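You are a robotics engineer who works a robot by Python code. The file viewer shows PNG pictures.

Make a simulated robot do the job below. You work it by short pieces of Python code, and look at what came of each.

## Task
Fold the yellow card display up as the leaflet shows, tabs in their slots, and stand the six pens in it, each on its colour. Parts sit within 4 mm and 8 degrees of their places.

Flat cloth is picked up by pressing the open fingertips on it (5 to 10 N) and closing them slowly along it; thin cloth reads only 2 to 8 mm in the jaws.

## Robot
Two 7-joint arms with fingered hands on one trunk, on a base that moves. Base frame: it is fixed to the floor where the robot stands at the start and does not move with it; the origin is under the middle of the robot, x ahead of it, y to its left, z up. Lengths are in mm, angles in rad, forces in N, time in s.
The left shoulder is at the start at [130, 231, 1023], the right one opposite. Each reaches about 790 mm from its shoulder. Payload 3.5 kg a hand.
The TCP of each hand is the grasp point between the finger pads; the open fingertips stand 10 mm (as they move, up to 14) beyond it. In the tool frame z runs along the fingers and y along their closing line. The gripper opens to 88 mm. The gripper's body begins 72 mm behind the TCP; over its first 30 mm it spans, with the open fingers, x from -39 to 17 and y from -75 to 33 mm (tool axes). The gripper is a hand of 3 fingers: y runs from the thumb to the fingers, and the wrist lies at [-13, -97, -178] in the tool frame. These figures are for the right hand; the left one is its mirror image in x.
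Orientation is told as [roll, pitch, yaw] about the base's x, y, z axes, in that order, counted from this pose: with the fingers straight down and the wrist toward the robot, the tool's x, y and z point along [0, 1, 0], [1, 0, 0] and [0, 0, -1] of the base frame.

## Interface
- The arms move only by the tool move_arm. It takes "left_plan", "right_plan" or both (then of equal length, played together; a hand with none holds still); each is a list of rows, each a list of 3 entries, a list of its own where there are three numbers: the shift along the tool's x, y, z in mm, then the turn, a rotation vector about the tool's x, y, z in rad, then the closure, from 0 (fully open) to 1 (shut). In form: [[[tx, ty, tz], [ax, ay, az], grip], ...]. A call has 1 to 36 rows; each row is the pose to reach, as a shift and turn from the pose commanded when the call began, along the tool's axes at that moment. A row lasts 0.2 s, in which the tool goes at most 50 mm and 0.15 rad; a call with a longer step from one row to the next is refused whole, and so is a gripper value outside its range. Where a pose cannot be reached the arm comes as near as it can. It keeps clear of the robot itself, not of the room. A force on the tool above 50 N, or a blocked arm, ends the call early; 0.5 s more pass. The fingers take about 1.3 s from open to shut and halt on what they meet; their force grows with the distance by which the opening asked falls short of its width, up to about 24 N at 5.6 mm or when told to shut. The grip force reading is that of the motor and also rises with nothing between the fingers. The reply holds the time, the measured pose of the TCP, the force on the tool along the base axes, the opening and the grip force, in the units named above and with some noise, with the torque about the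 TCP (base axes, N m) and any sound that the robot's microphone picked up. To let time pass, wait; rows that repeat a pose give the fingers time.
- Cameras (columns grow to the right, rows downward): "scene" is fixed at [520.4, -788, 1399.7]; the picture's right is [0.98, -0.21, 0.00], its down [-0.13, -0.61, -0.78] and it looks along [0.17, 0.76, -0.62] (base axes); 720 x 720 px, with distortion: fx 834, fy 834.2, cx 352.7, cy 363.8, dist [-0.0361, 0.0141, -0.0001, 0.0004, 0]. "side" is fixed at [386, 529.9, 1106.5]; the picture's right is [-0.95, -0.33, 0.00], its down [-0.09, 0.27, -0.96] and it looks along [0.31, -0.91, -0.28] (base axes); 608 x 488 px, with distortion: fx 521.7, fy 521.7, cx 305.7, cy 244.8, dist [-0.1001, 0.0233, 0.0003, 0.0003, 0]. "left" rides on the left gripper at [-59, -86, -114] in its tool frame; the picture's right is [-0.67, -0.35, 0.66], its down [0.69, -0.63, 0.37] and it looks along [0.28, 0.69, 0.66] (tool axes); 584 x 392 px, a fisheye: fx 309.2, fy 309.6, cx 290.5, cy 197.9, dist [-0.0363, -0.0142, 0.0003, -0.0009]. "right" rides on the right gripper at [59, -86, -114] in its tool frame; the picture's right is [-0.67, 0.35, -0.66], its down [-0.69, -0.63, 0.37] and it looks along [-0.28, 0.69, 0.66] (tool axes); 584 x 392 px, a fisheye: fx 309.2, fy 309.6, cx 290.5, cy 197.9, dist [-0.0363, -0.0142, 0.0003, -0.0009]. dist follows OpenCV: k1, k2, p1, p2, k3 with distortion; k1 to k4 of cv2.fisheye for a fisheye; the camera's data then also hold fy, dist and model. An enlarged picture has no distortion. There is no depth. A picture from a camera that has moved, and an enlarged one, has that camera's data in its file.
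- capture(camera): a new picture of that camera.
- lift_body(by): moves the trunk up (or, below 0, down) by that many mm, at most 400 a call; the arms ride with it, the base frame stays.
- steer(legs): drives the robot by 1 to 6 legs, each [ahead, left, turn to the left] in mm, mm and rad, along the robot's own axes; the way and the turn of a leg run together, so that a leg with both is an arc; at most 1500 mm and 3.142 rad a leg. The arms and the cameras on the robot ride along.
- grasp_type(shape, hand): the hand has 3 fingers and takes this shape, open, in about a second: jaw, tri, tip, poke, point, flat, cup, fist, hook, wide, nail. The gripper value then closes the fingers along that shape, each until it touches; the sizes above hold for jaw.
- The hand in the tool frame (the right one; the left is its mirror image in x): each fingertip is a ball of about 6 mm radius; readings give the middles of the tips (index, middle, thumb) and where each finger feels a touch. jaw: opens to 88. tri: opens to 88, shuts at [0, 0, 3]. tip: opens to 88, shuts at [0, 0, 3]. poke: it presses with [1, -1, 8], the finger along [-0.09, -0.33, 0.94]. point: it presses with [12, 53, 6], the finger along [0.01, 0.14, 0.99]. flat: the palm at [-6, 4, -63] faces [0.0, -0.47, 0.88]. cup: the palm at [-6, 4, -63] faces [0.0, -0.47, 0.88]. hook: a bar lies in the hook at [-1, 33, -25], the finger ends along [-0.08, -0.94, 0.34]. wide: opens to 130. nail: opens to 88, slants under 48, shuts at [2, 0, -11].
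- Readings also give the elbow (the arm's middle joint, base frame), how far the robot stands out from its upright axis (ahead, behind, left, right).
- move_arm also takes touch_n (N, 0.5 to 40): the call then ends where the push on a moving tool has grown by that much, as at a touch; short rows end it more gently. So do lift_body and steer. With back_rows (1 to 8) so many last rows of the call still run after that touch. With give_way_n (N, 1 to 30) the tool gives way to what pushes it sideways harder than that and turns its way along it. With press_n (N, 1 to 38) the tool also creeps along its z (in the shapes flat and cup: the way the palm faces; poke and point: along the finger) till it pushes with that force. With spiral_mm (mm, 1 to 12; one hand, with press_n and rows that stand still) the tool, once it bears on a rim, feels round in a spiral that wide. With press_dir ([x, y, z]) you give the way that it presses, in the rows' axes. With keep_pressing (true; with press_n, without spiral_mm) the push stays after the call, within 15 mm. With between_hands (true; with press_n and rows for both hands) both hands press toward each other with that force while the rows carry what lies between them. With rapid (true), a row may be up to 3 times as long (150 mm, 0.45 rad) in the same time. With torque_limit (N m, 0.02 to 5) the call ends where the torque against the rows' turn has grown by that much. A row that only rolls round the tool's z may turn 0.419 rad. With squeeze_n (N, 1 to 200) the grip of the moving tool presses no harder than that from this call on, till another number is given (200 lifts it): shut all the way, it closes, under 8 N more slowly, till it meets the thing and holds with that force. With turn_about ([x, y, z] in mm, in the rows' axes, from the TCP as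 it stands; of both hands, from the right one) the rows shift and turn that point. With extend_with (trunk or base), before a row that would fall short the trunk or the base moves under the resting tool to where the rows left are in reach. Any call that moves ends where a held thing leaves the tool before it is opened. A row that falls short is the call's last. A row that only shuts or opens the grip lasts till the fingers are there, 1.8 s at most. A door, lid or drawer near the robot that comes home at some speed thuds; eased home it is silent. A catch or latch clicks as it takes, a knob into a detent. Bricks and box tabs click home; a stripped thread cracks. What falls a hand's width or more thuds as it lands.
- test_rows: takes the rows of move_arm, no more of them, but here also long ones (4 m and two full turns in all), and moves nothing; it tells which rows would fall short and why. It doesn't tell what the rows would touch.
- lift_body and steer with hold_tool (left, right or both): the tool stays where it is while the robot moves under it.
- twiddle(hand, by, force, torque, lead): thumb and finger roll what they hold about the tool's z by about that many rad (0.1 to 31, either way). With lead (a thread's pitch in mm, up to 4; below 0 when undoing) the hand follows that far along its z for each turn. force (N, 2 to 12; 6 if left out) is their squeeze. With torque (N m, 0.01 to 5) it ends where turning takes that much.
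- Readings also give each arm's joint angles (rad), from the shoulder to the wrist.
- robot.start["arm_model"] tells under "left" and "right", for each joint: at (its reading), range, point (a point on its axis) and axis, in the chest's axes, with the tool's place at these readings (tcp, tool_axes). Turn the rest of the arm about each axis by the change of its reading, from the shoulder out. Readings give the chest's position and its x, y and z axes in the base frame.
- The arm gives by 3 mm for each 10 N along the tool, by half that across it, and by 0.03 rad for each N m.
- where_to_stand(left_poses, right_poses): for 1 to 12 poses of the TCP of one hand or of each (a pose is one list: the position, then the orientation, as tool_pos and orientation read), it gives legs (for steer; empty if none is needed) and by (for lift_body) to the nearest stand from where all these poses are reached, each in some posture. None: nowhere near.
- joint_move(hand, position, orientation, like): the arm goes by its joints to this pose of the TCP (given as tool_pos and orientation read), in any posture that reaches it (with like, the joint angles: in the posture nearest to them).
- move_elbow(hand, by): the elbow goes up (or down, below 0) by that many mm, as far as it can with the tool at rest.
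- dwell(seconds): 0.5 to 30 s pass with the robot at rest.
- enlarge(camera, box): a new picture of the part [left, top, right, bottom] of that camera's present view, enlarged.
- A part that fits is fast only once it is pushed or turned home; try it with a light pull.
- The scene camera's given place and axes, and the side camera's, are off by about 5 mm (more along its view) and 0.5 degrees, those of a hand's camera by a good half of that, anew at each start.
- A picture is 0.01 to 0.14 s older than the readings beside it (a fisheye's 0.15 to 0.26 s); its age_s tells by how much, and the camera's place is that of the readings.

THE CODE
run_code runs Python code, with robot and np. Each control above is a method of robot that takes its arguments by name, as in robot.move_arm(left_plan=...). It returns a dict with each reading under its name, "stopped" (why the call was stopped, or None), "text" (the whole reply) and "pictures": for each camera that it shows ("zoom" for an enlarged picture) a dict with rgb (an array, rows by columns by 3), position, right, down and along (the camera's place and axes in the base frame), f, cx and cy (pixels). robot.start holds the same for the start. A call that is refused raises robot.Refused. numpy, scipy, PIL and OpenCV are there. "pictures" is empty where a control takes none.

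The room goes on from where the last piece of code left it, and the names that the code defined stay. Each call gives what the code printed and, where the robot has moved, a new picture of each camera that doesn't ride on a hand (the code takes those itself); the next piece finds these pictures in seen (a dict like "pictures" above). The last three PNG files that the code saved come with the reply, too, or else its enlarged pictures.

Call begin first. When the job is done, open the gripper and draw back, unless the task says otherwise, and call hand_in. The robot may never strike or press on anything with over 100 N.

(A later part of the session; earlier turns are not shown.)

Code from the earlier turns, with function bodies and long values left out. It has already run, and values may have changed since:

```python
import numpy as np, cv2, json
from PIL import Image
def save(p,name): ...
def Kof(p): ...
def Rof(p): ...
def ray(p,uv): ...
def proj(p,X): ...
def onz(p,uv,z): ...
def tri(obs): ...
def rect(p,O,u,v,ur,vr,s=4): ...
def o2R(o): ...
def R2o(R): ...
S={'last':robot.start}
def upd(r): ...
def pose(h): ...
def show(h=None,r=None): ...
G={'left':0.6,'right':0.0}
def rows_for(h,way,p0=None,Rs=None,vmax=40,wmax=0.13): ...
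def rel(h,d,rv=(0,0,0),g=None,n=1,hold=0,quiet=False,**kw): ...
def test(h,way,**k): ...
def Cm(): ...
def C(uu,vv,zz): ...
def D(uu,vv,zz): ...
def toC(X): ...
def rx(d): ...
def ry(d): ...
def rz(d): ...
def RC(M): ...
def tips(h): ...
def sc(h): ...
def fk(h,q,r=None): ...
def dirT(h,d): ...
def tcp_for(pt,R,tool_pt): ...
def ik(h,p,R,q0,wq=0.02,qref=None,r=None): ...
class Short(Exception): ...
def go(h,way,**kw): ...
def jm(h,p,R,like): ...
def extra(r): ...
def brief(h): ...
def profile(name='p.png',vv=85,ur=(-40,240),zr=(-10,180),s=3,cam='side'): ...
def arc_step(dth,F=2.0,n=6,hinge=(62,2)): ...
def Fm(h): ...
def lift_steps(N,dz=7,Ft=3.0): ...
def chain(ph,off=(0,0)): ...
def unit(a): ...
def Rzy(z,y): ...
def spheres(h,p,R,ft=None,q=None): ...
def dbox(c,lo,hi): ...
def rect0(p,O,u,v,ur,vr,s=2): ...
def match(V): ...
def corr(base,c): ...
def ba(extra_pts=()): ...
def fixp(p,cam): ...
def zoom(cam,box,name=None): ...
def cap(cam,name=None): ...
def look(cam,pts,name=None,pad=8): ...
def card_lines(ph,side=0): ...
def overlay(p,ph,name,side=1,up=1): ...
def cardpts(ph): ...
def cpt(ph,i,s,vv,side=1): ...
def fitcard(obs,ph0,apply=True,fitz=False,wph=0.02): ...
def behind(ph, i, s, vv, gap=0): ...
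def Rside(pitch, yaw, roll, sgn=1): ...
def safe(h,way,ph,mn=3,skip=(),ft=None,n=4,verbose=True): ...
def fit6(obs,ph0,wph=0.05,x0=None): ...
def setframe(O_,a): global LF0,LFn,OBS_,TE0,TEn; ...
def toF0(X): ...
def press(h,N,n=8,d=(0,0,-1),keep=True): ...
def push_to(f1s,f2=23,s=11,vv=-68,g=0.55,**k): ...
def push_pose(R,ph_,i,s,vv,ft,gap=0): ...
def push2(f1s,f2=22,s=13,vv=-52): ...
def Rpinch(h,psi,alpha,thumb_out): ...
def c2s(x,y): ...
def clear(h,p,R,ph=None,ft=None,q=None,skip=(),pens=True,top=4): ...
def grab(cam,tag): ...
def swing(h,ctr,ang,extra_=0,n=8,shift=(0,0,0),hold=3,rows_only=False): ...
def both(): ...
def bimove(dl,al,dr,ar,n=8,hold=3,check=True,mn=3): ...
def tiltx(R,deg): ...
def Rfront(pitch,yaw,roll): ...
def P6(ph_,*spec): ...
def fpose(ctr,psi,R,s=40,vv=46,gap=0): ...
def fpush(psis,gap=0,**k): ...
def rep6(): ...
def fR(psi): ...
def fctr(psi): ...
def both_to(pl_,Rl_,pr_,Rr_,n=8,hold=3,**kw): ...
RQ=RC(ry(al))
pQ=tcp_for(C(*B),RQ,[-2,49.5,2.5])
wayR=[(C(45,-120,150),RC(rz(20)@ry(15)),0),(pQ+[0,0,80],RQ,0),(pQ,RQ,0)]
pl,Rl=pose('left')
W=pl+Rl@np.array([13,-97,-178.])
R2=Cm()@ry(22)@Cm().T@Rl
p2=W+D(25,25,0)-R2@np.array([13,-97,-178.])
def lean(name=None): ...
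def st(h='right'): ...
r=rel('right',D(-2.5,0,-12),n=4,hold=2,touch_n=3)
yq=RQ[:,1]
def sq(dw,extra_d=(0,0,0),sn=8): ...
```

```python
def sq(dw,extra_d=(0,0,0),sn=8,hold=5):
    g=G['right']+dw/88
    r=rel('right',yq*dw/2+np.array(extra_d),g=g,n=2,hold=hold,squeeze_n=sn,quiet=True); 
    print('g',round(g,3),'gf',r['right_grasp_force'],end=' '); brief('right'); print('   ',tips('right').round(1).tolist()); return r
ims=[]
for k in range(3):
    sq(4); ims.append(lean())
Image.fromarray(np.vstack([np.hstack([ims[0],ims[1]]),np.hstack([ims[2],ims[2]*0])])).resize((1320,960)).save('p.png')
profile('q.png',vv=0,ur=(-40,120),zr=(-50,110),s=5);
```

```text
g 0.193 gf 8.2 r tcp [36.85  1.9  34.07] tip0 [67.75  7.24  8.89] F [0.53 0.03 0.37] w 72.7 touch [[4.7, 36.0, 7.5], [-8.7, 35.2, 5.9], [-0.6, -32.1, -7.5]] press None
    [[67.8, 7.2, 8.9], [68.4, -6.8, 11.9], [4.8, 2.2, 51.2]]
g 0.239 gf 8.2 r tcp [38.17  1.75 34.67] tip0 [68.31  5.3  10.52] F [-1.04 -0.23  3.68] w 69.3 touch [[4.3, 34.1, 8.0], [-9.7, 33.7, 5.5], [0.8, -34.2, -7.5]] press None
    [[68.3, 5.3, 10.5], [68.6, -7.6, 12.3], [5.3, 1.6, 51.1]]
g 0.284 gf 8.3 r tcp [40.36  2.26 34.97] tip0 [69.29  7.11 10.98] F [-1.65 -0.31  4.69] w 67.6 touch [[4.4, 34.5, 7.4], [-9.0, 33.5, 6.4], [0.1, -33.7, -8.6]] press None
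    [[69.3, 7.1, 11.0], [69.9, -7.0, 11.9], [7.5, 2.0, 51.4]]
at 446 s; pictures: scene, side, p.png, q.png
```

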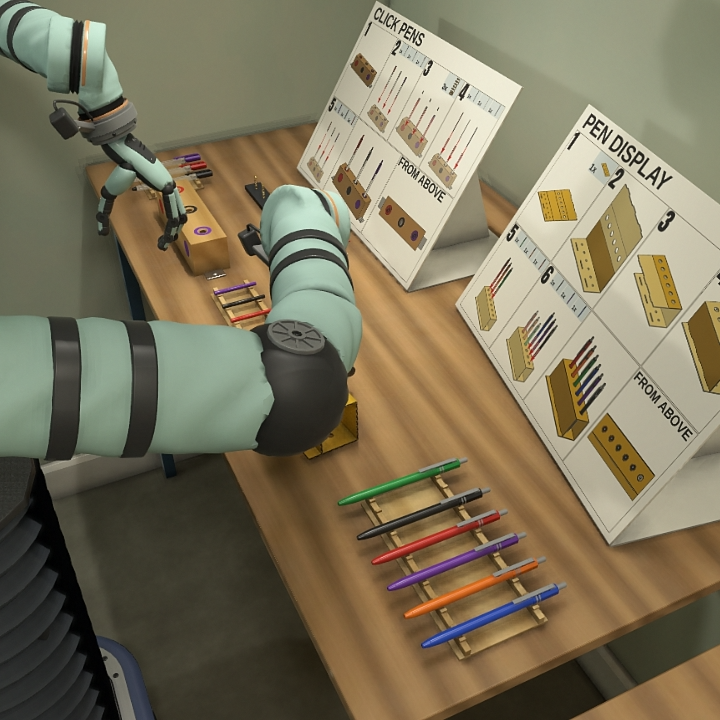

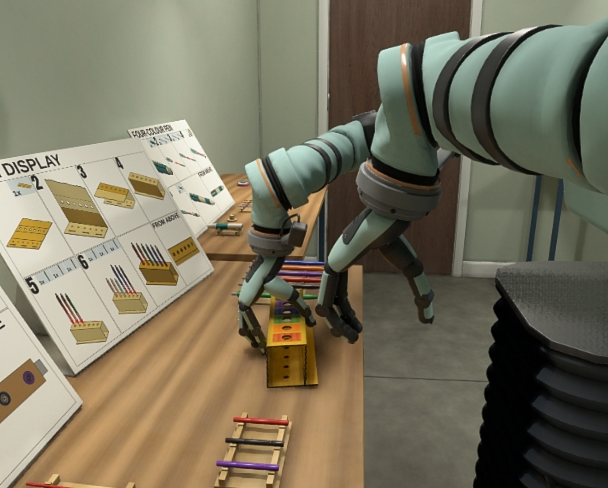

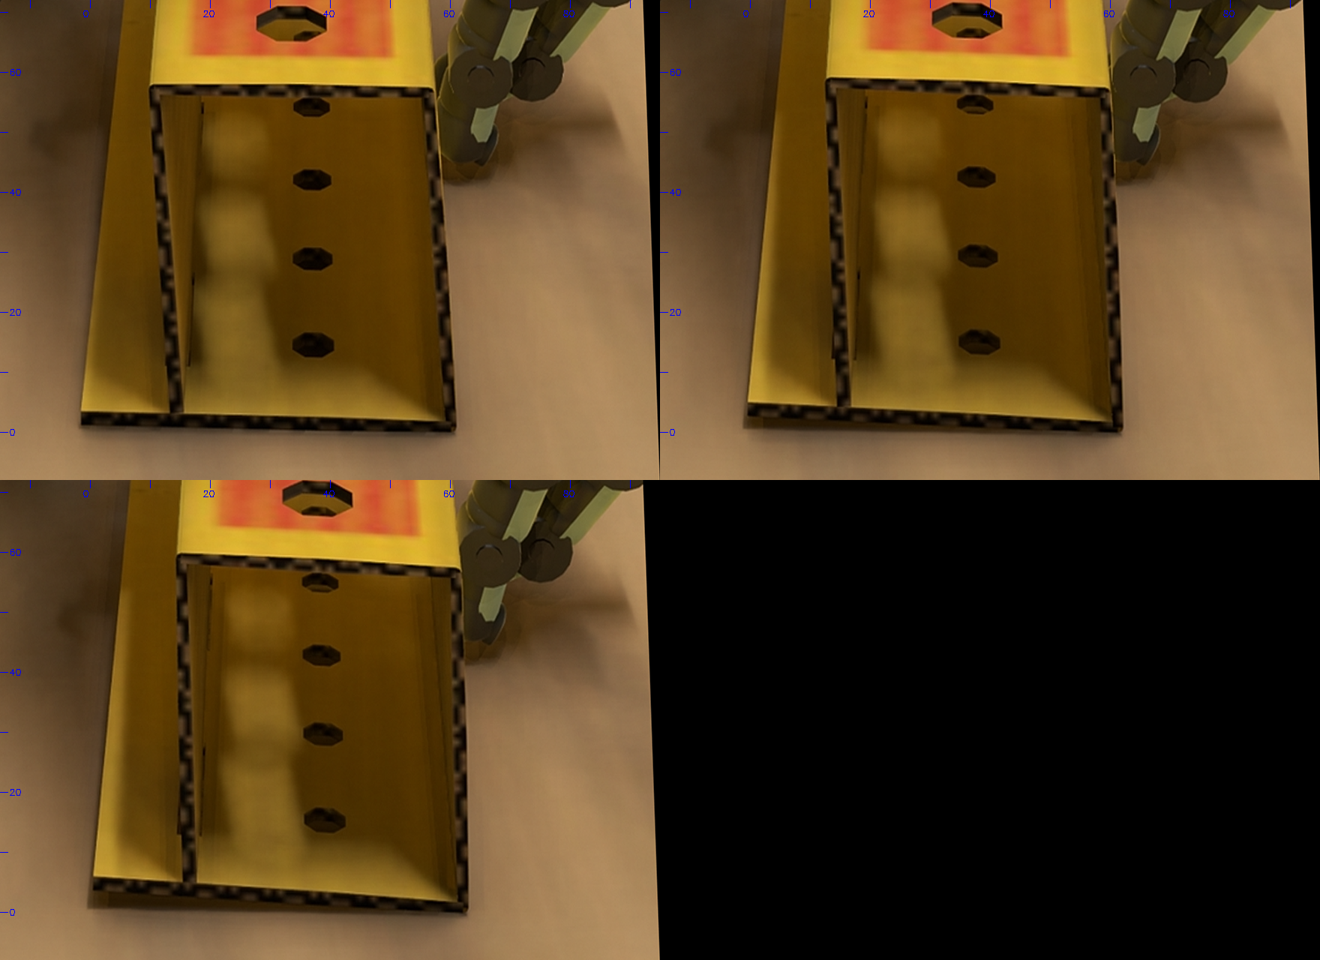

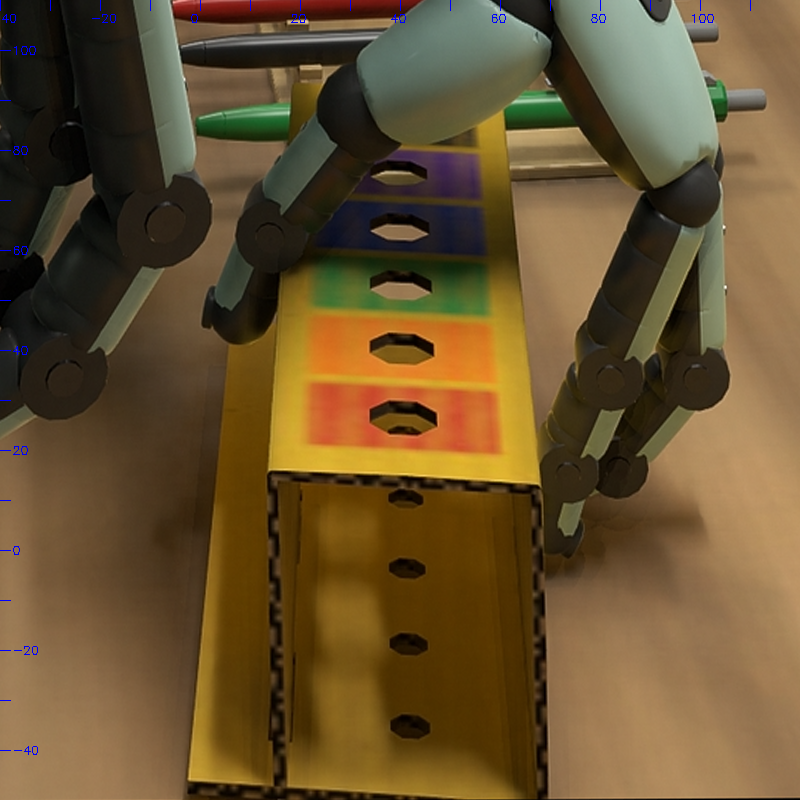

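```python
def angles(im=None,show_=False):
    im=lean() if im is None else im
    g=im.astype(float); s=8
    dark=(g[...,0]<75)&(g[...,1]<60)
    # rows/cols -> u,z
    U=lambda c:-15+c/s; Z=lambda r:72-r/s
    gray=cv2.GaussianBlur(g[...,0],(0,0),2)
    def vline(u0,u1):
        best=None
        zs=np.arange(8,52,0.5)
        for ub in np.arange(u0,u1,0.25):
            for a in np.arange(-25,8,0.2):
                uu=ub-np.tan(np.radians(a))*zs
                v=sum(gray[((72-zs)*s).astype(int),np.clip(((uu+o+15)*s).astype(int),0,gray.shape[1]-1)].mean()*w for o,w in ((-.8,1),(0,1),(.8,1),(-1.9,-.5),(1.9,-.5)))
                if best is None or v<best[0]: best=(v,ub,a)
        return best[1:]
    f=vline(8,26); b=vline(54,72)
    best=None; us=np.arange(f[0]-12,b[0]-3,0.5)
    for zb in np.arange(-1.5,4,0.2):
        for a in np.arange(-2,10,0.1):
            zz=zb+np.tan(np.radians(a))*(b[0]-us)
            v=sum(gray[np.clip(((72-zz-o)*s).astype(int),0,gray.shape[0]-1),((us+15)*s).astype(int)].mean()*w for o,w in ((-.7,1),(0,1),(.7,1),(1.8,-1)))
            if best is None or v<best[0]: best=(v,zb,a)
    print('front u %.1f lean %.1f | back u %.1f lean %.1f | base tilt %.1f  => rel front %.1f back %.1f'%(*f,*b,best[2],f[1]+best[2],b[1]+best[2]))
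    return im
for im in ims: angles(im)
ims2=[]
for sn in (11,14):
    r=rel('right',(0,0,-1.5),n=1,hold=5,squeeze_n=sn,quiet=True); print('gf',r['right_grasp_force'],end=' '); brief('right')
    ims2.append(angles())
Image.fromarray(np.hstack(ims2)).resize((1320,480)).save('p.png')
```

```text
front u 14.5 lean 3.8 | back u 60.2 lean 4.2 | base tilt 1.4  => rel front 5.2 back 5.6
front u 15.5 lean 2.0 | back u 61.2 lean 2.4 | base tilt 3.0  => rel front 5.0 back 5.4
front u 16.5 lean 1.4 | back u 61.8 lean 0.4 | base tilt 3.8  => rel front 5.2 back 4.2
gf 11.4 r tcp [40.66  3.11 33.87] tip0 [68.34  7.2   9.72] F [-1.59 -0.43  6.52] w 66.2 touch [[4.2, 33.5, 7.8], [-10.5, 32.0, 5.6], [0.2, -35.4, -10.1]] press None
front u 16.5 lean 0.4 | back u 62.2 lean 0.4 | base tilt 4.2  => rel front 4.6 back 4.6
gf 5.3 r tcp [40.85  3.36 31.77] tip0 [70.49  8.38  7.56] F [-2.39 -0.16  7.53] w 63.8 touch [[4.7, 34.2, 6.7], [-9.2, 33.8, 5.0], [-0.2, -33.4, -11.5]] press None
front u 19.8 lean 1.4 | back u 65.0 lean 0.4 | base tilt 2.9  => rel front 4.3 back 3.3
at 449 s; pictures: scene, side, p.png
```

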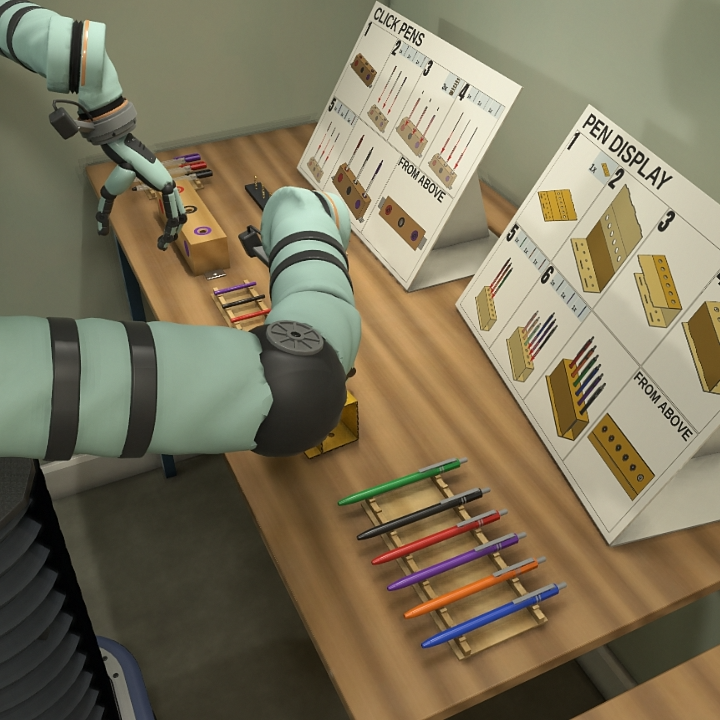

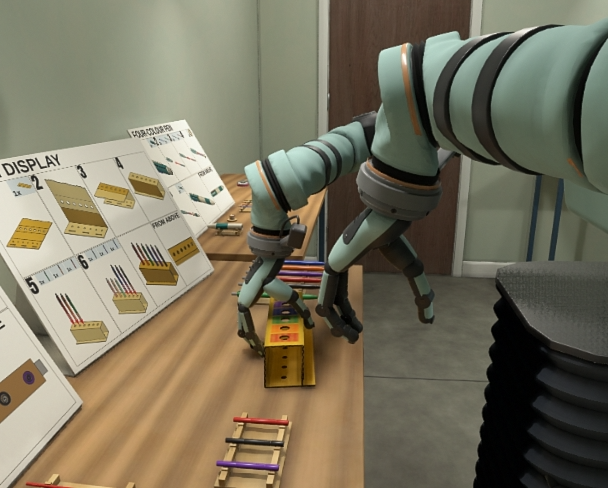

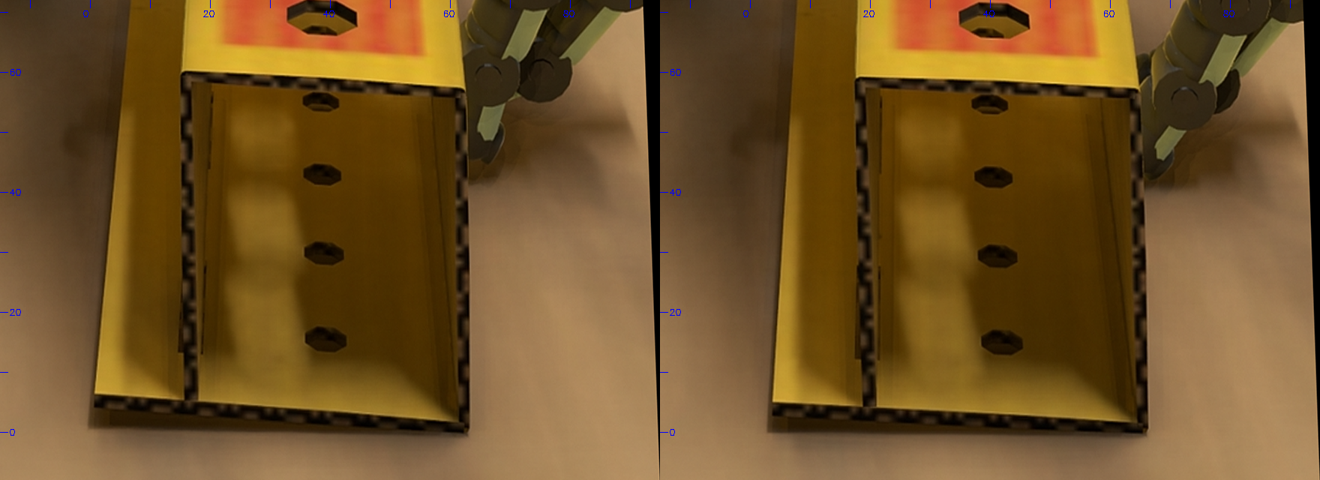

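```python
ims2=[]
for sn,dw in ((14,4),(18,4)):
    r=rel('right',(0,0,-0.5),g=G['right']+dw/88,n=1,hold=5,squeeze_n=sn,quiet=True); print('gf',r['right_grasp_force'],end=' '); brief('right'); print(tips('right').round(1).tolist())
    ims2.append(lean())
Image.fromarray(np.hstack(ims2)).save('p.png')
```

```text
gf 11.7 r tcp [41.2   3.14 31.57] tip0 [71.07  7.86  9.09] F [-0.83  0.71  6.7 ] w 60.8 touch [[5.6, 33.5, 5.9], [-8.9, 33.4, 4.9], [-0.3, -32.9, -12.2]] press None
[[71.1, 7.9, 9.1], [70.9, -6.7, 9.7], [11.3, 3.3, 47.7]]
gf 12.8 r tcp [41.41  2.53 32.47] tip0 [71.33  7.25 10.05] F [-0.17  0.84  7.91] w 57.6 touch [[4.6, 33.4, 6.5], [-8.5, 32.4, 4.3], [-0.1, -33.5, -14.4]] press None
[[71.3, 7.3, 10.1], [70.1, -5.8, 10.8], [12.1, 2.0, 48.2]]
at 452 s; pictures: scene, side, p.png
```

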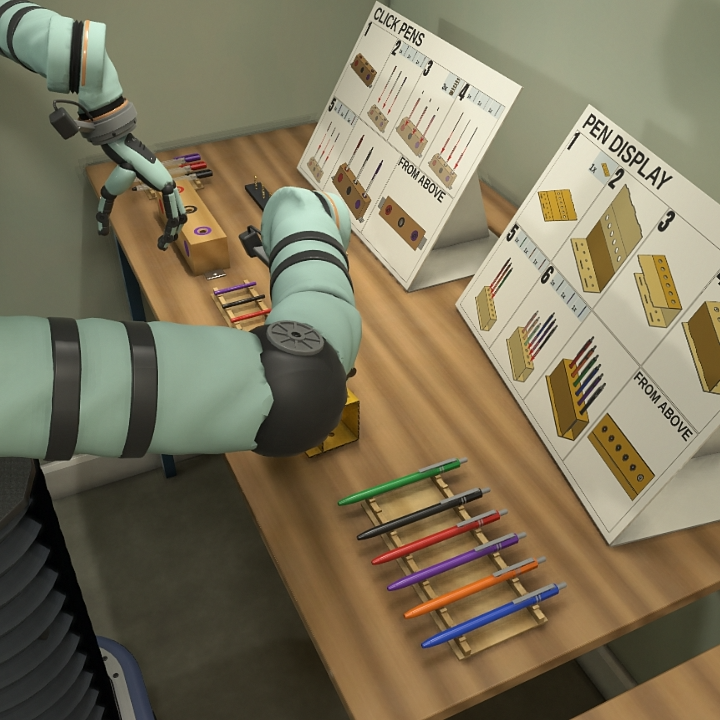

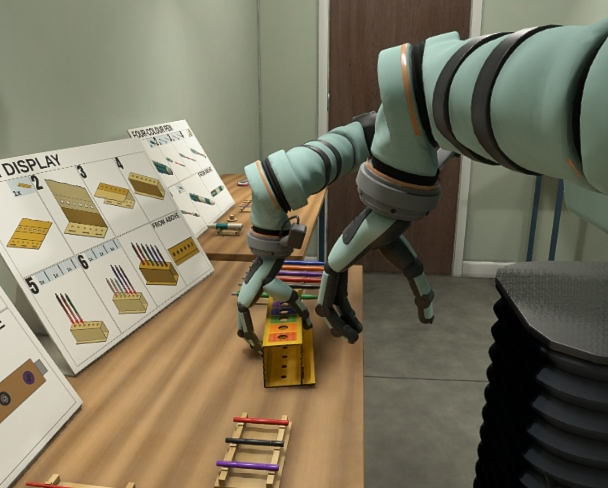

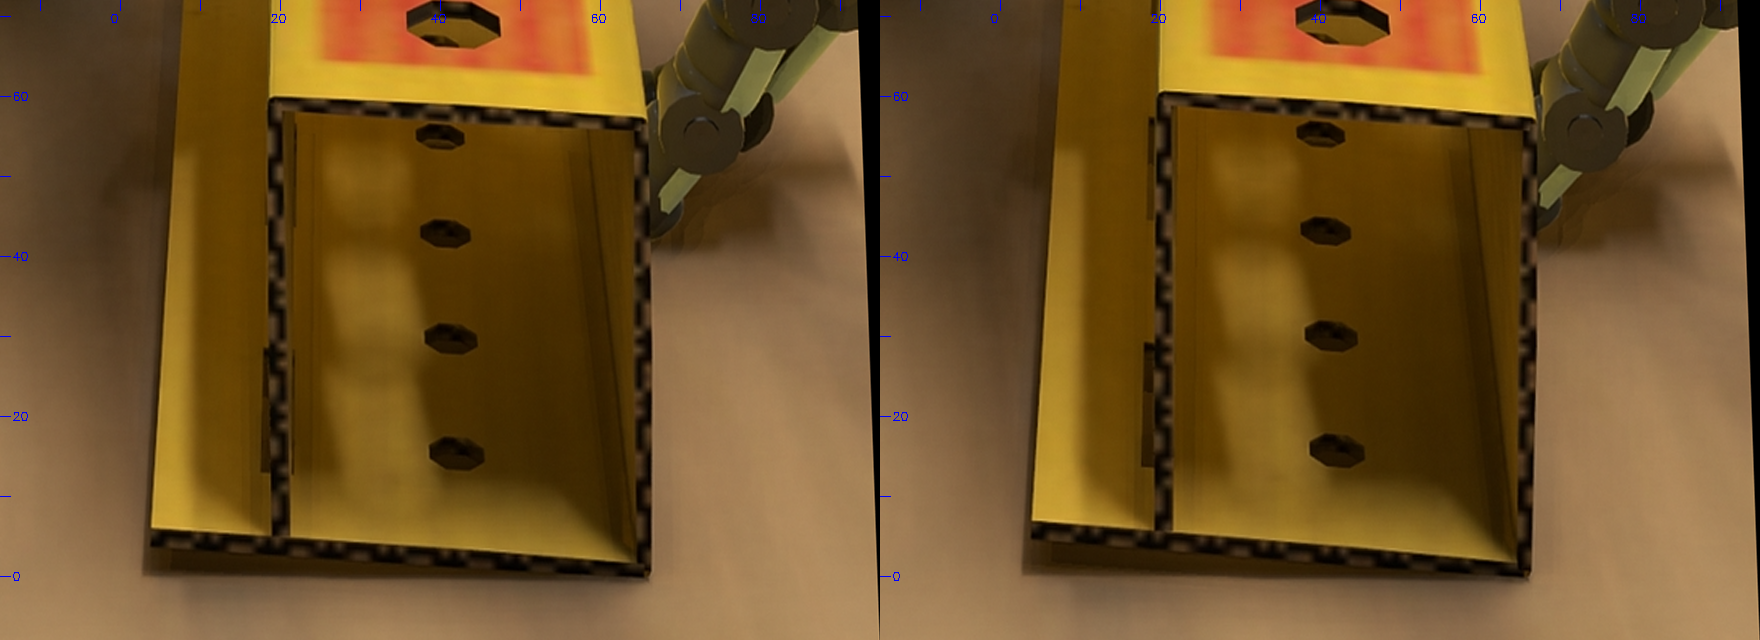

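```python
def edgefit(im,verbose=True,s=8,u0=-15,z1=72,guess=None):
    """fit the four dark cut edges by their bright/dark borders"""
    g=cv2.GaussianBlur(im[...,0].astype(float),(0,0),1.0)
    from scipy.ndimage import map_coordinates as mc
    def val(u,z): return mc(g,[(z1-z)*s,(u-u0)*s],order=1,mode='nearest')
    def line(kind,rng,tr,ang,side):
        # side: +1/-1 = the bright side of the border
        best=None; t=np.arange(tr[0],tr[1],0.25); tm=t.mean()
        for c in np.arange(rng[0],rng[1],0.125):
            for a in np.arange(ang[0],ang[1],0.1):
                x=c+np.tan(np.radians(a))*(t-tm)
                if kind=='v': v=(val(x+side*0.35,t)-val(x-side*0.35,t)).mean()-0.5*val(x-side*1.2,t).mean()
                else: v=(val(t,x+side*0.35)-val(t,x-side*0.35)).mean()-0.5*val(t,x-side*1.2).mean()
                if best is None or v>best[0]: best=(v,c,a)
        return best[1:]
    f=line('v',(10,26),(6,52),(-7,12),+1)
    b=line('v',(f[0]+42,f[0]+50),(4,40),(-7,12),+1)
    ba=line('h',(0.5,7),(f[0]+4,f[0]+40),(-8,2),+1)
    to=line('h',(55,62),(f[0],f[0]+40),(-8,3),+1)
    if verbose: print('front u %.1f lean %.1f | back u %.1f lean %.1f | base z %.1f tilt %.1f | top z %.1f tilt %.1f => rel front %.1f back %.1f top %.1f'%(f[0],-f[1],b[0],-b[1],ba[0],-ba[1],to[0],-to[1],-f[1]-ba[1],-b[1]-ba[1],ba[1]-to[1]))
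    return f,b,ba,to
import time; t0=time.time()
for im in [ims[0],ims[2],ims2[0],ims2[1]]: edgefit(im)
print(time.time()-t0)
r=rel('right',(0,0,1.5),g=G['right']-8/88,n=2,hold=3,quiet=True); brief('right')
r=rel('right',-yq*3,g=0.1,n=3,hold=4,quiet=True); brief('right')
im=lean('p.png'); edgefit(im);
```

```text
front u 13.6 lean 4.3 | back u 59.8 lean 3.7 | base z 2.5 tilt 1.6 | top z 57.9 tilt 0.6 => rel front 5.9 back 5.3 top -1.0
front u 16.9 lean 1.8 | back u 62.8 lean 1.0 | base z 3.4 tilt 4.1 | top z 58.9 tilt 3.0 => rel front 5.9 back 5.1 top -1.1
front u 20.6 lean 1.2 | back u 66.4 lean 0.1 | base z 3.4 tilt 4.2 | top z 59.0 tilt 3.2 => rel front 5.4 back 4.3 top -1.0
front u 21.4 lean 0.3 | back u 66.9 lean -1.1 | base z 3.6 tilt 5.1 | top z 59.4 tilt 4.0 => rel front 5.4 back 4.0 top -1.1
51.76814651489258
r tcp [41.38  2.75 32.07] tip0 [72.26  7.48  9.  ] F [-0.53  0.39  4.48] w 59.7 touch [[7.4, 41.9, 9.5], [-9.7, 34.1, 5.4], [-0.1, -34.6, -11.7]] press None
r tcp [38.03  2.55 33.37] tip0 [71.62  6.48  7.75] F [-0.65  0.56  6.76] w 77.9 touch [None, [-7.8, 47.1, 8.1], None] press None
front u 17.8 lean 4.6 | back u 63.9 lean 3.4 | base z 2.1 tilt 0.9 | top z 57.5 tilt -0.1 => rel front 5.5 back 4.3 top -1.0
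at 457 s; pictures: scene, side, p.png
```

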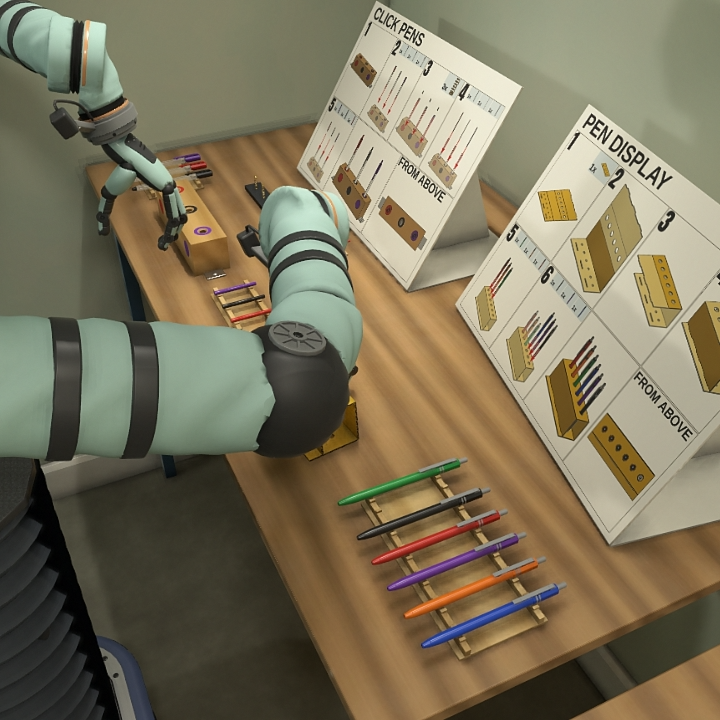

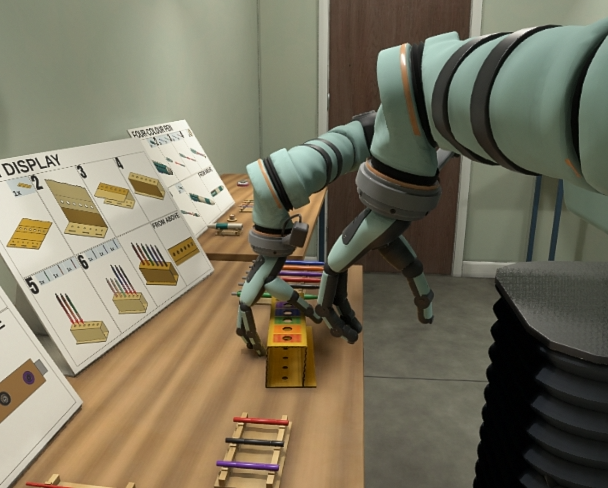

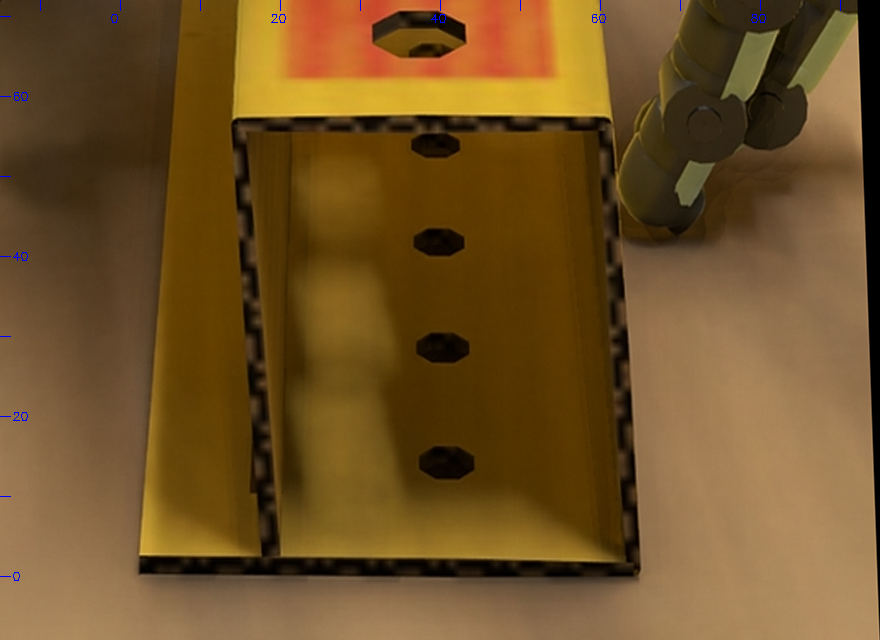

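```python
from scipy.ndimage import map_coordinates as mc
def edgefit(im,verbose=True,s=8,u0=-15,z1=72):
    g=cv2.GaussianBlur(im[...,0].astype(np.float32),(0,0),1.0); lg=np.log(g+25)
    def val(u,z): return mc(lg,[(z1-z)*s,(u-u0)*s],order=1,mode='nearest')
    def line(kind,rng,tr,ang):
        t=np.arange(tr[0],tr[1],0.5); tm=t.mean()
        def sc_(cs,as_):
            x=cs[:,None,None]+np.tan(np.radians(as_))[None,:,None]*(t-tm); T=np.broadcast_to(t,x.shape)
            f=(lambda o:val(x+o,T)) if kind=='v' else (lambda o:val(T,x+o))
            v=(f(0.3)-f(-0.3)).mean(-1); i,j=np.unravel_index(np.argmax(v),v.shape); return cs[i],as_[j]
        c,a=sc_(np.arange(rng[0],rng[1],0.25),np.arange(ang[0],ang[1],0.6))
        return sc_(np.arange(c-.3,c+.31,0.05),np.arange(a-.8,a+.81,0.1))
    f=line('v',(10,27),(6,52),(-7,12))
    b=line('v',(f[0]+44,f[0]+48),(4,40),(-7,12))
    ba=line('h',(0.5,8),(f[0]-12,f[0]+40),(-8,2))
    to=line('h',(56,62),(f[0],f[0]+40),(-8,3))
    if verbose: print('front u %.1f lean %.1f | back u %.1f lean %.1f | base z %.1f tilt %.1f | top z %.1f tilt %.1f => rel front %.1f back %.1f top %.1f'%(f[0],-f[1],b[0],-b[1],ba[0],-ba[1],to[0],-to[1],-f[1]-ba[1],-b[1]-ba[1],ba[1]-to[1]))
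    return -f[1]-ba[1],-b[1]-ba[1],-ba[1]
for i_ in [ims[0],ims[2],ims2[0],ims2[1],im]: edgefit(i_)
r=rel('right',(0,0,7),n=2,hold=2,quiet=True); brief('right')
RQ=RC(ry(36)); yq=RQ[:,1]
pq=tcp_for(C(72.5,0,12.5),RQ,[-2,45.5,3])
go('right',[(pq,RQ,0.1)],hold=2,quiet=True); brief('right'); print(tips('right').round(1).tolist())
sq(8); sq(5)
edgefit(lean('p.png'));
```

```text
front u 13.6 lean 4.2 | back u 59.7 lean 3.6 | base z 2.7 tilt 1.5 | top z 57.8 tilt 0.6 => rel front 5.7 back 5.1 top -0.9
front u 16.9 lean 1.7 | back u 62.7 lean 1.0 | base z 3.8 tilt 4.0 | top z 58.8 tilt 3.0 => rel front 5.7 back 5.0 top -1.0
front u 20.6 lean 1.0 | back u 66.3 lean 0.2 | base z 3.8 tilt 4.1 | top z 58.9 tilt 3.2 => rel front 5.1 back 4.3 top -0.9
front u 21.4 lean 0.2 | back u 66.8 lean -1.1 | base z 4.2 tilt 4.9 | top z 59.3 tilt 4.0 => rel front 5.1 back 3.8 top -0.9
front u 17.8 lean 4.5 | back u 63.8 lean 3.4 | base z 2.2 tilt 0.7 | top z 57.5 tilt -0.2 => rel front 5.2 back 4.1 top -0.9
r tcp [38.2   1.53 38.37] tip0 [75.42  7.38 11.06] F [-0.19  0.13  0.1 ] w 78.9 touch None press None
r tcp [37.36  2.14 42.07] tip0 [72.44  8.15 12.1 ] F [0.25 0.13 0.21] w 78.8 touch None press None
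[[72.4, 8.1, 12.1], [72.0, -7.5, 11.9], [-0.7, 1.5, 66.8]]
g 0.191 gf 0.1 r tcp [41.11  1.68 40.47] tip0 [72.56  7.39 12.64] F [0.18 0.   0.08] w 71.8 touch None press None
    [[72.6, 7.4, 12.6], [72.1, -7.1, 13.8], [4.7, 1.4, 64.1]]
g 0.248 gf 0.8 r tcp [42.05  1.04 37.37] tip0 [71.69  5.29 12.63] F [0.13 0.01 0.83] w 62.7 touch [[4.2, 34.1, 6.9], [-8.9, 34.3, 6.2], [0.3, -34.0, -2.2]] press None
    [[71.7, 5.3, 12.6], [71.6, -7.7, 12.2], [9.7, 1.6, 58.3]]
front u 18.3 lean 3.0 | back u 64.0 lean 1.9 | base z 3.0 tilt 2.4 | top z 58.1 tilt 1.5 => rel front 5.4 back 4.3 top -0.9
at 462 s; pictures: scene, side, p.png
```

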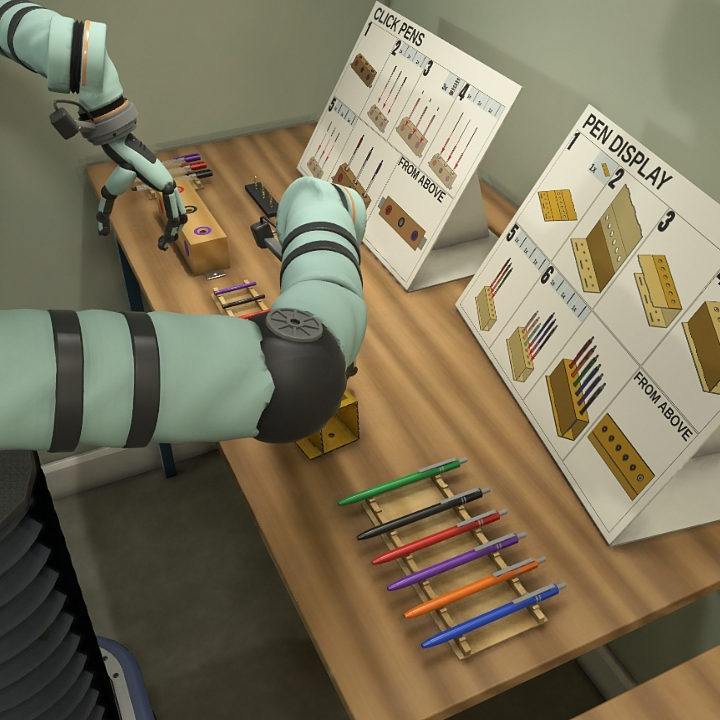

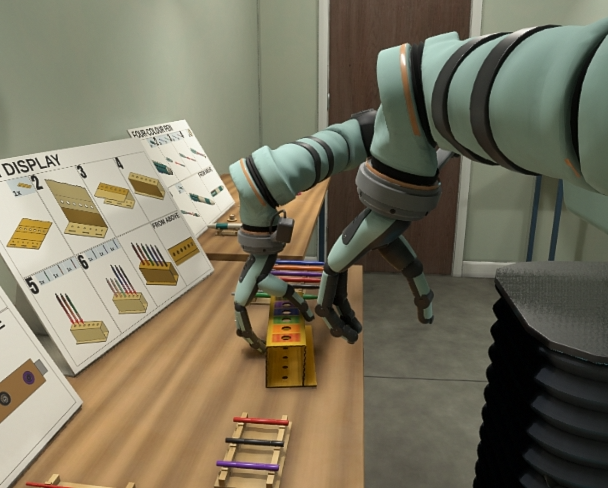

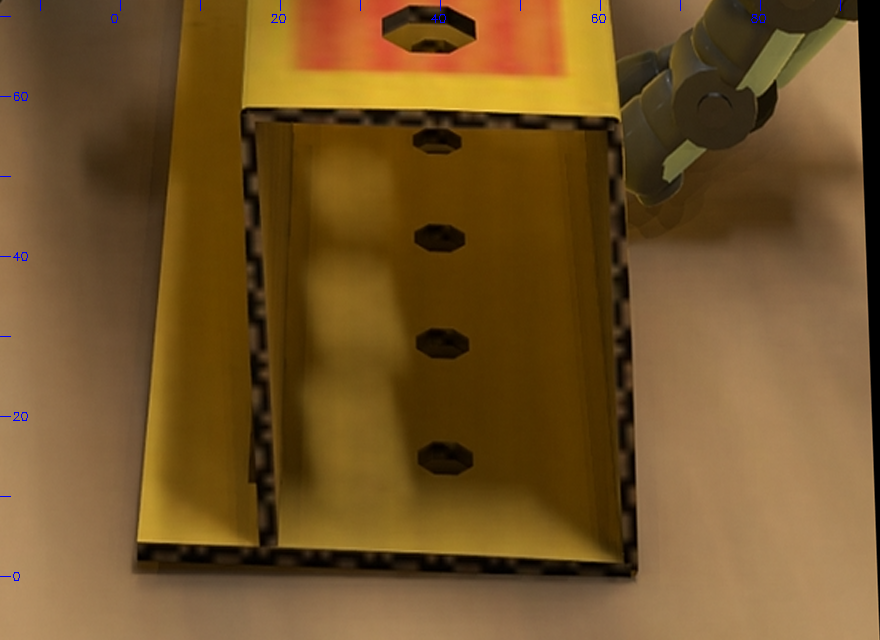

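```python
def step(dw,dz,sn,du=0,hold=5):
    r=rel('right',D(du,0,dz),g=G['right']+dw/88,n=1,hold=hold,squeeze_n=sn,quiet=True); print('g %.3f'%G['right'],'gf',r['right_grasp_force'],end=' '); brief('right'); print('    ',tips('right').round(1).tolist())
    im=lean(); a=edgefit(im); return r,im,a
L=[]
for dw,dz,sn in ((4,-1.5,12),(4,-1.5,16),(4,-1,20)):
    r,im,a=step(dw,dz,sn); L.append(im)
    if a[2]>7.5 or a[1]<1 or 'click' in r['text']: break
Image.fromarray(np.hstack(L[-2:])).save('p.png')
```

```text
g 0.293 gf 0.0 r tcp [41.78  2.09 35.67] tip0 [71.41  6.33 10.93] F [0.24 0.04 1.34] w 62.3 touch [None, [-9.1, 34.2, 6.3], [0.0, -34.3, -3.1]] press None
     [[71.4, 6.3, 10.9], [71.3, -6.7, 10.5], [9.4, 2.7, 56.6]]
front u 18.1 lean 3.5 | back u 64.0 lean 2.4 | base z 2.6 tilt 1.8 | top z 57.8 tilt 1.0 => rel front 5.3 back 4.2 top -0.8
g 0.339 gf 7.8 r tcp [42.96  2.73 36.87] tip0 [70.49  7.64 14.01] F [-0.73 -0.35  5.42] w 59.6 touch [[5.4, 33.1, 6.5], [-8.8, 32.6, 6.1], [-0.1, -33.8, -4.2]] press None
     [[70.5, 7.6, 14.0], [71.0, -5.6, 12.9], [12.4, 2.8, 57.4]]
front u 19.3 lean 1.8 | back u 64.9 lean 0.6 | base z 3.5 tilt 3.6 | top z 58.6 tilt 2.7 => rel front 5.4 back 4.2 top -0.9
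g 0.384 gf 16.4 r tcp [43.06  2.7  36.47] tip0 [70.23  6.26 13.79] F [0.75 0.14 7.5 ] w 58.0 touch [[4.1, 32.8, 4.7], [-8.2, 32.9, 6.3], [0.4, -34.9, -4.7]] press None
     [[70.2, 6.3, 13.8], [71.6, -6.5, 12.8], [12.8, 3.4, 56.2]]
front u 19.4 lean 1.2 | back u 65.0 lean 0.0 | base z 3.8 tilt 4.2 | top z 58.8 tilt 3.2 => rel front 5.4 back 4.2 top -1.0
at 466 s; pictures: scene, side, p.png
```

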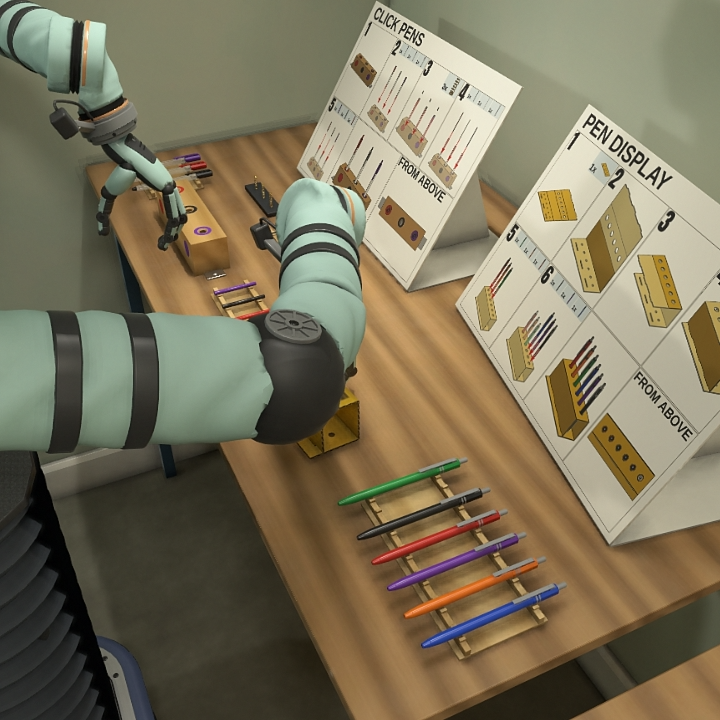

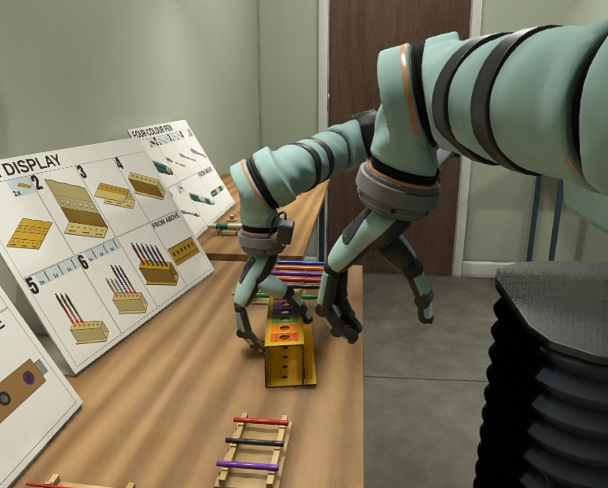

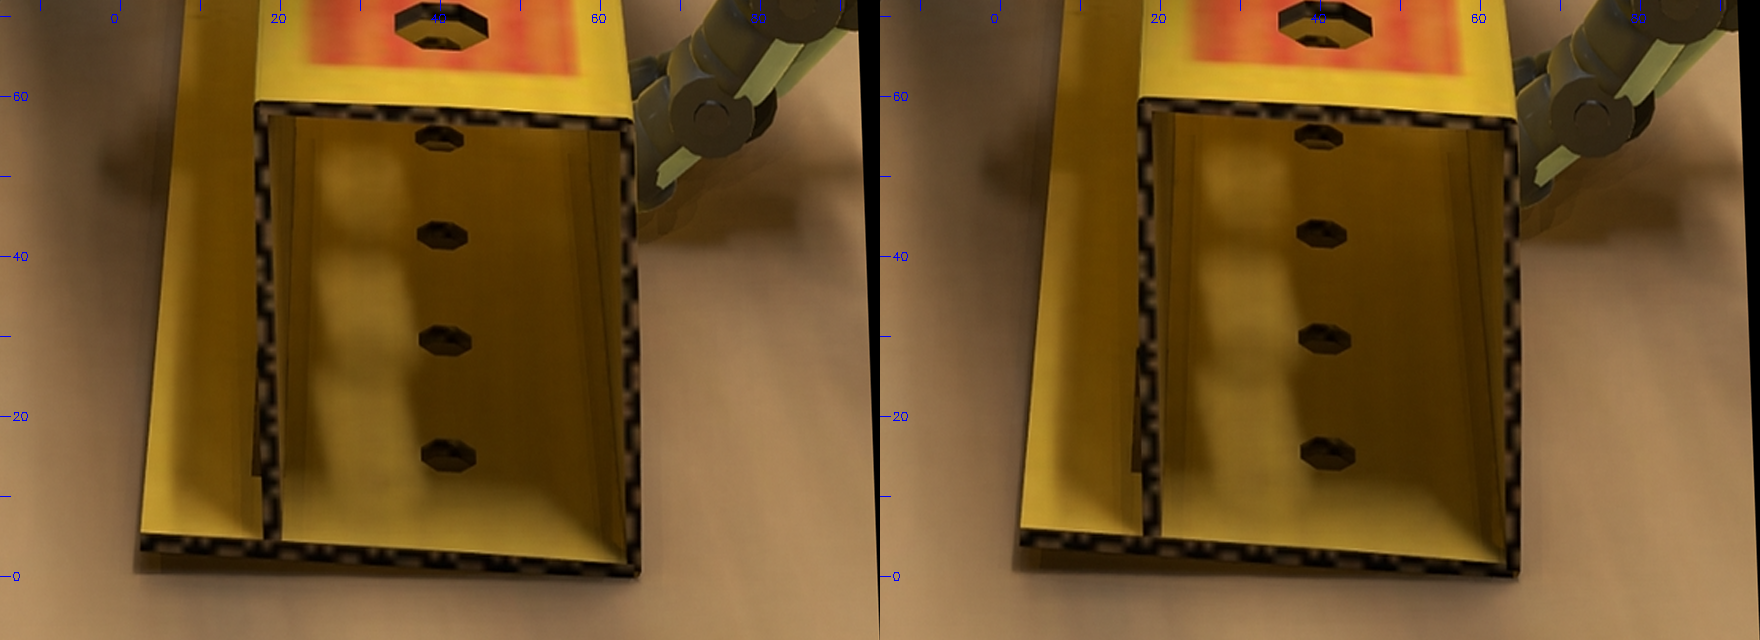

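```python
L=[]
for dw,dz,sn in ((4,-2,24),(0,-1.5,24)):
    r,im,a=step(dw,dz,sn,hold=7); L.append(im)
    if a[2]>7.5 or a[1]<1 or 'click' in r['text']: break
Image.fromarray(np.hstack(L[-2:])).save('p.png')
```

```text
g 0.430 gf 20.0 r tcp [44.16  2.21 36.17] tip0 [70.33  7.88 12.59] F [ 1.42 -0.12 11.27] w 54.6 touch [[3.8, 32.5, 4.9], [-9.1, 32.7, 6.1], [0.3, -33.5, -5.9]] press None
     [[70.3, 7.9, 12.6], [70.8, -6.5, 13.0], [15.0, 2.7, 54.3]]
front u 20.4 lean -0.9 | back u 65.8 lean -2.1 | base z 3.9 tilt 4.7 | top z 59.0 tilt 3.6 => rel front 3.8 back 2.6 top -1.1
g 0.430 gf 18.8 r tcp [44.13  2.43 35.77] tip0 [71.41  6.01 12.52] F [ 1.6  -1.25 14.29] w 54.6 touch [[3.9, 31.8, 4.8], [-8.8, 32.4, 6.2], [-0.3, -33.1, -6.2]] press None
     [[71.4, 6.0, 12.5], [71.0, -5.2, 13.3], [14.7, 2.2, 54.7]]
front u 20.3 lean -0.7 | back u 65.8 lean -1.9 | base z 3.8 tilt 4.4 | top z 58.9 tilt 3.4 => rel front 3.7 back 2.5 top -1.0
at 470 s; pictures: scene, side, p.png
```

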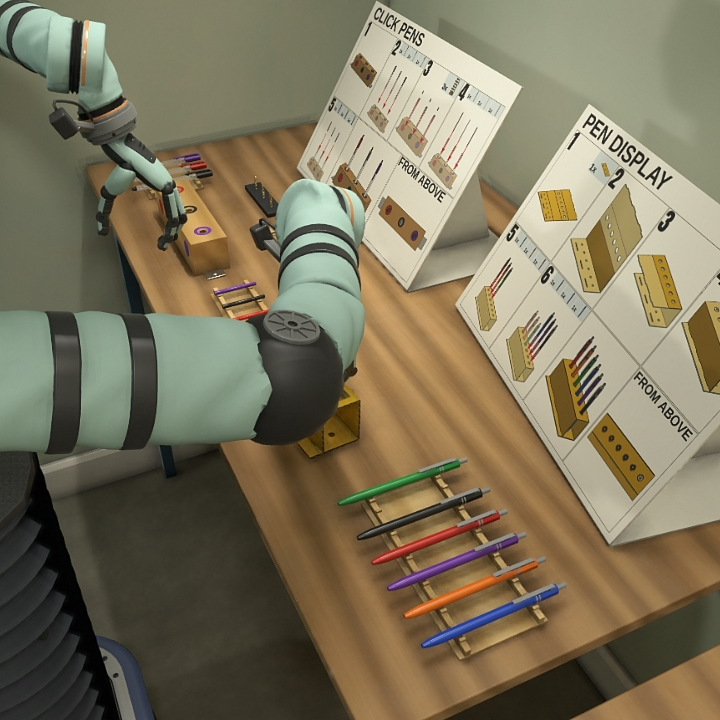

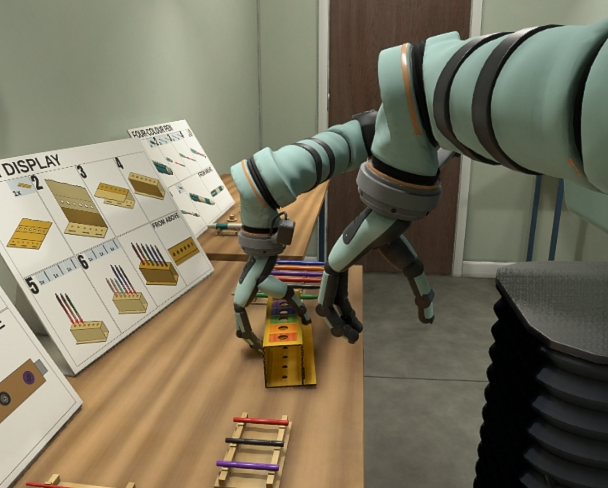

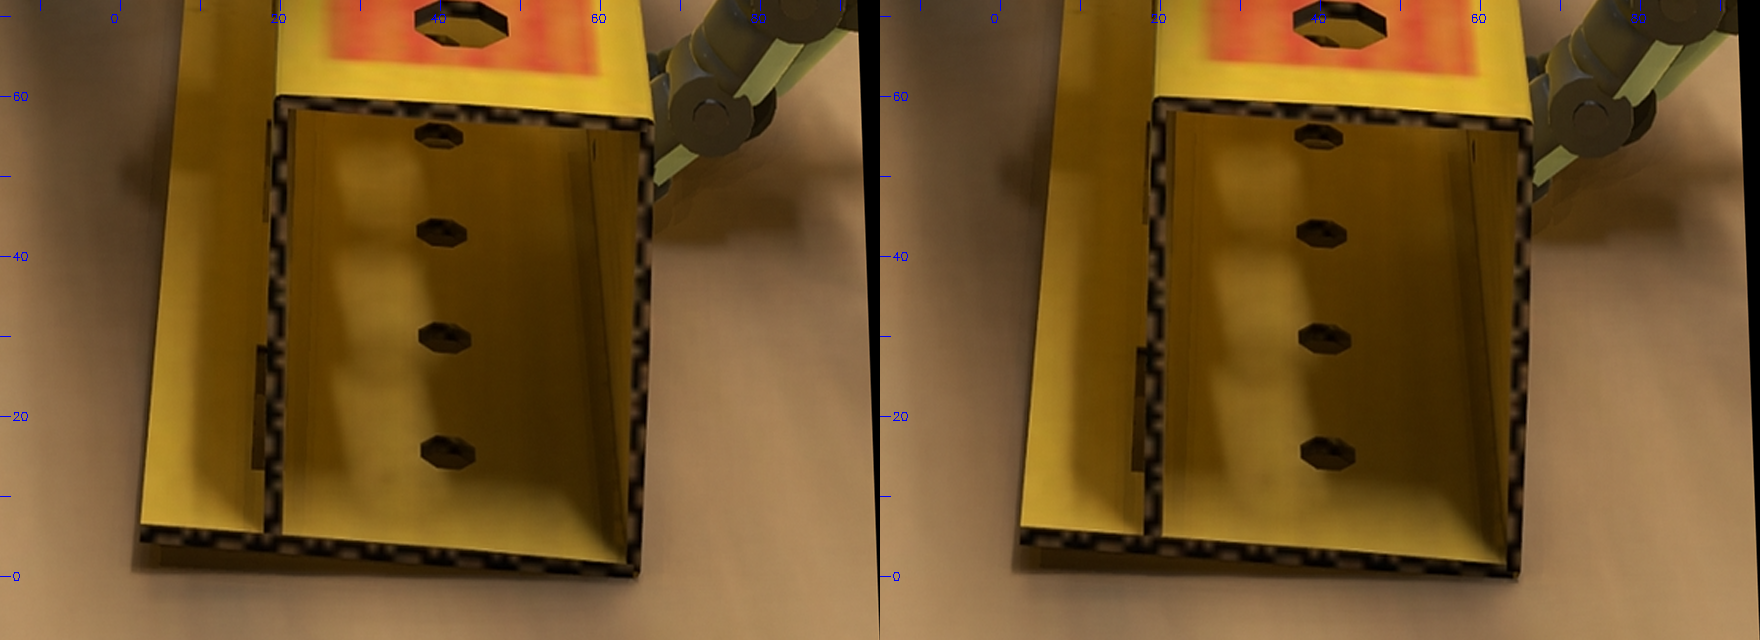

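```python
r,im,a=step(3.2,0,24,hold=7)
Image.fromarray(im).save('p.png'); print(r['text'][-300:])
```

```text
g 0.466 gf 24.0 r tcp [44.35  2.46 35.67] tip0 [70.31  6.43 13.84] F [ 2.11 -1.23 13.97] w 53.7 touch [[4.6, 32.3, 4.8], [-8.8, 32.4, 6.5], [0.1, -32.7, -7.8]] press None
     [[70.3, 6.4, 13.8], [71.7, -6.2, 13.0], [15.6, 2.5, 54.2]]
front u 20.5 lean -1.1 | back u 65.8 lean -2.3 | base z 3.8 tilt 4.5 | top z 58.9 tilt 3.5 => rel front 3.4 back 2.2 top -1.0
bout the tool's z of: [1.222, -1.571]
trunk travel left (down, up): [-193.0, 262.0]
robot x, y, heading: [139.5, -170.7, 0.221]
stands out: [565.0, 253.0, 567.0, 322.0]
chest position: [166.4, -164.2, 1114.7]
chest axes: [[0.9603, 0.211, -0.1825], [-0.2148, 0.9767, -0.0009], [0.178, 0.0401, 0.9832]]
at 472 s; pictures: scene, side, p.png
```

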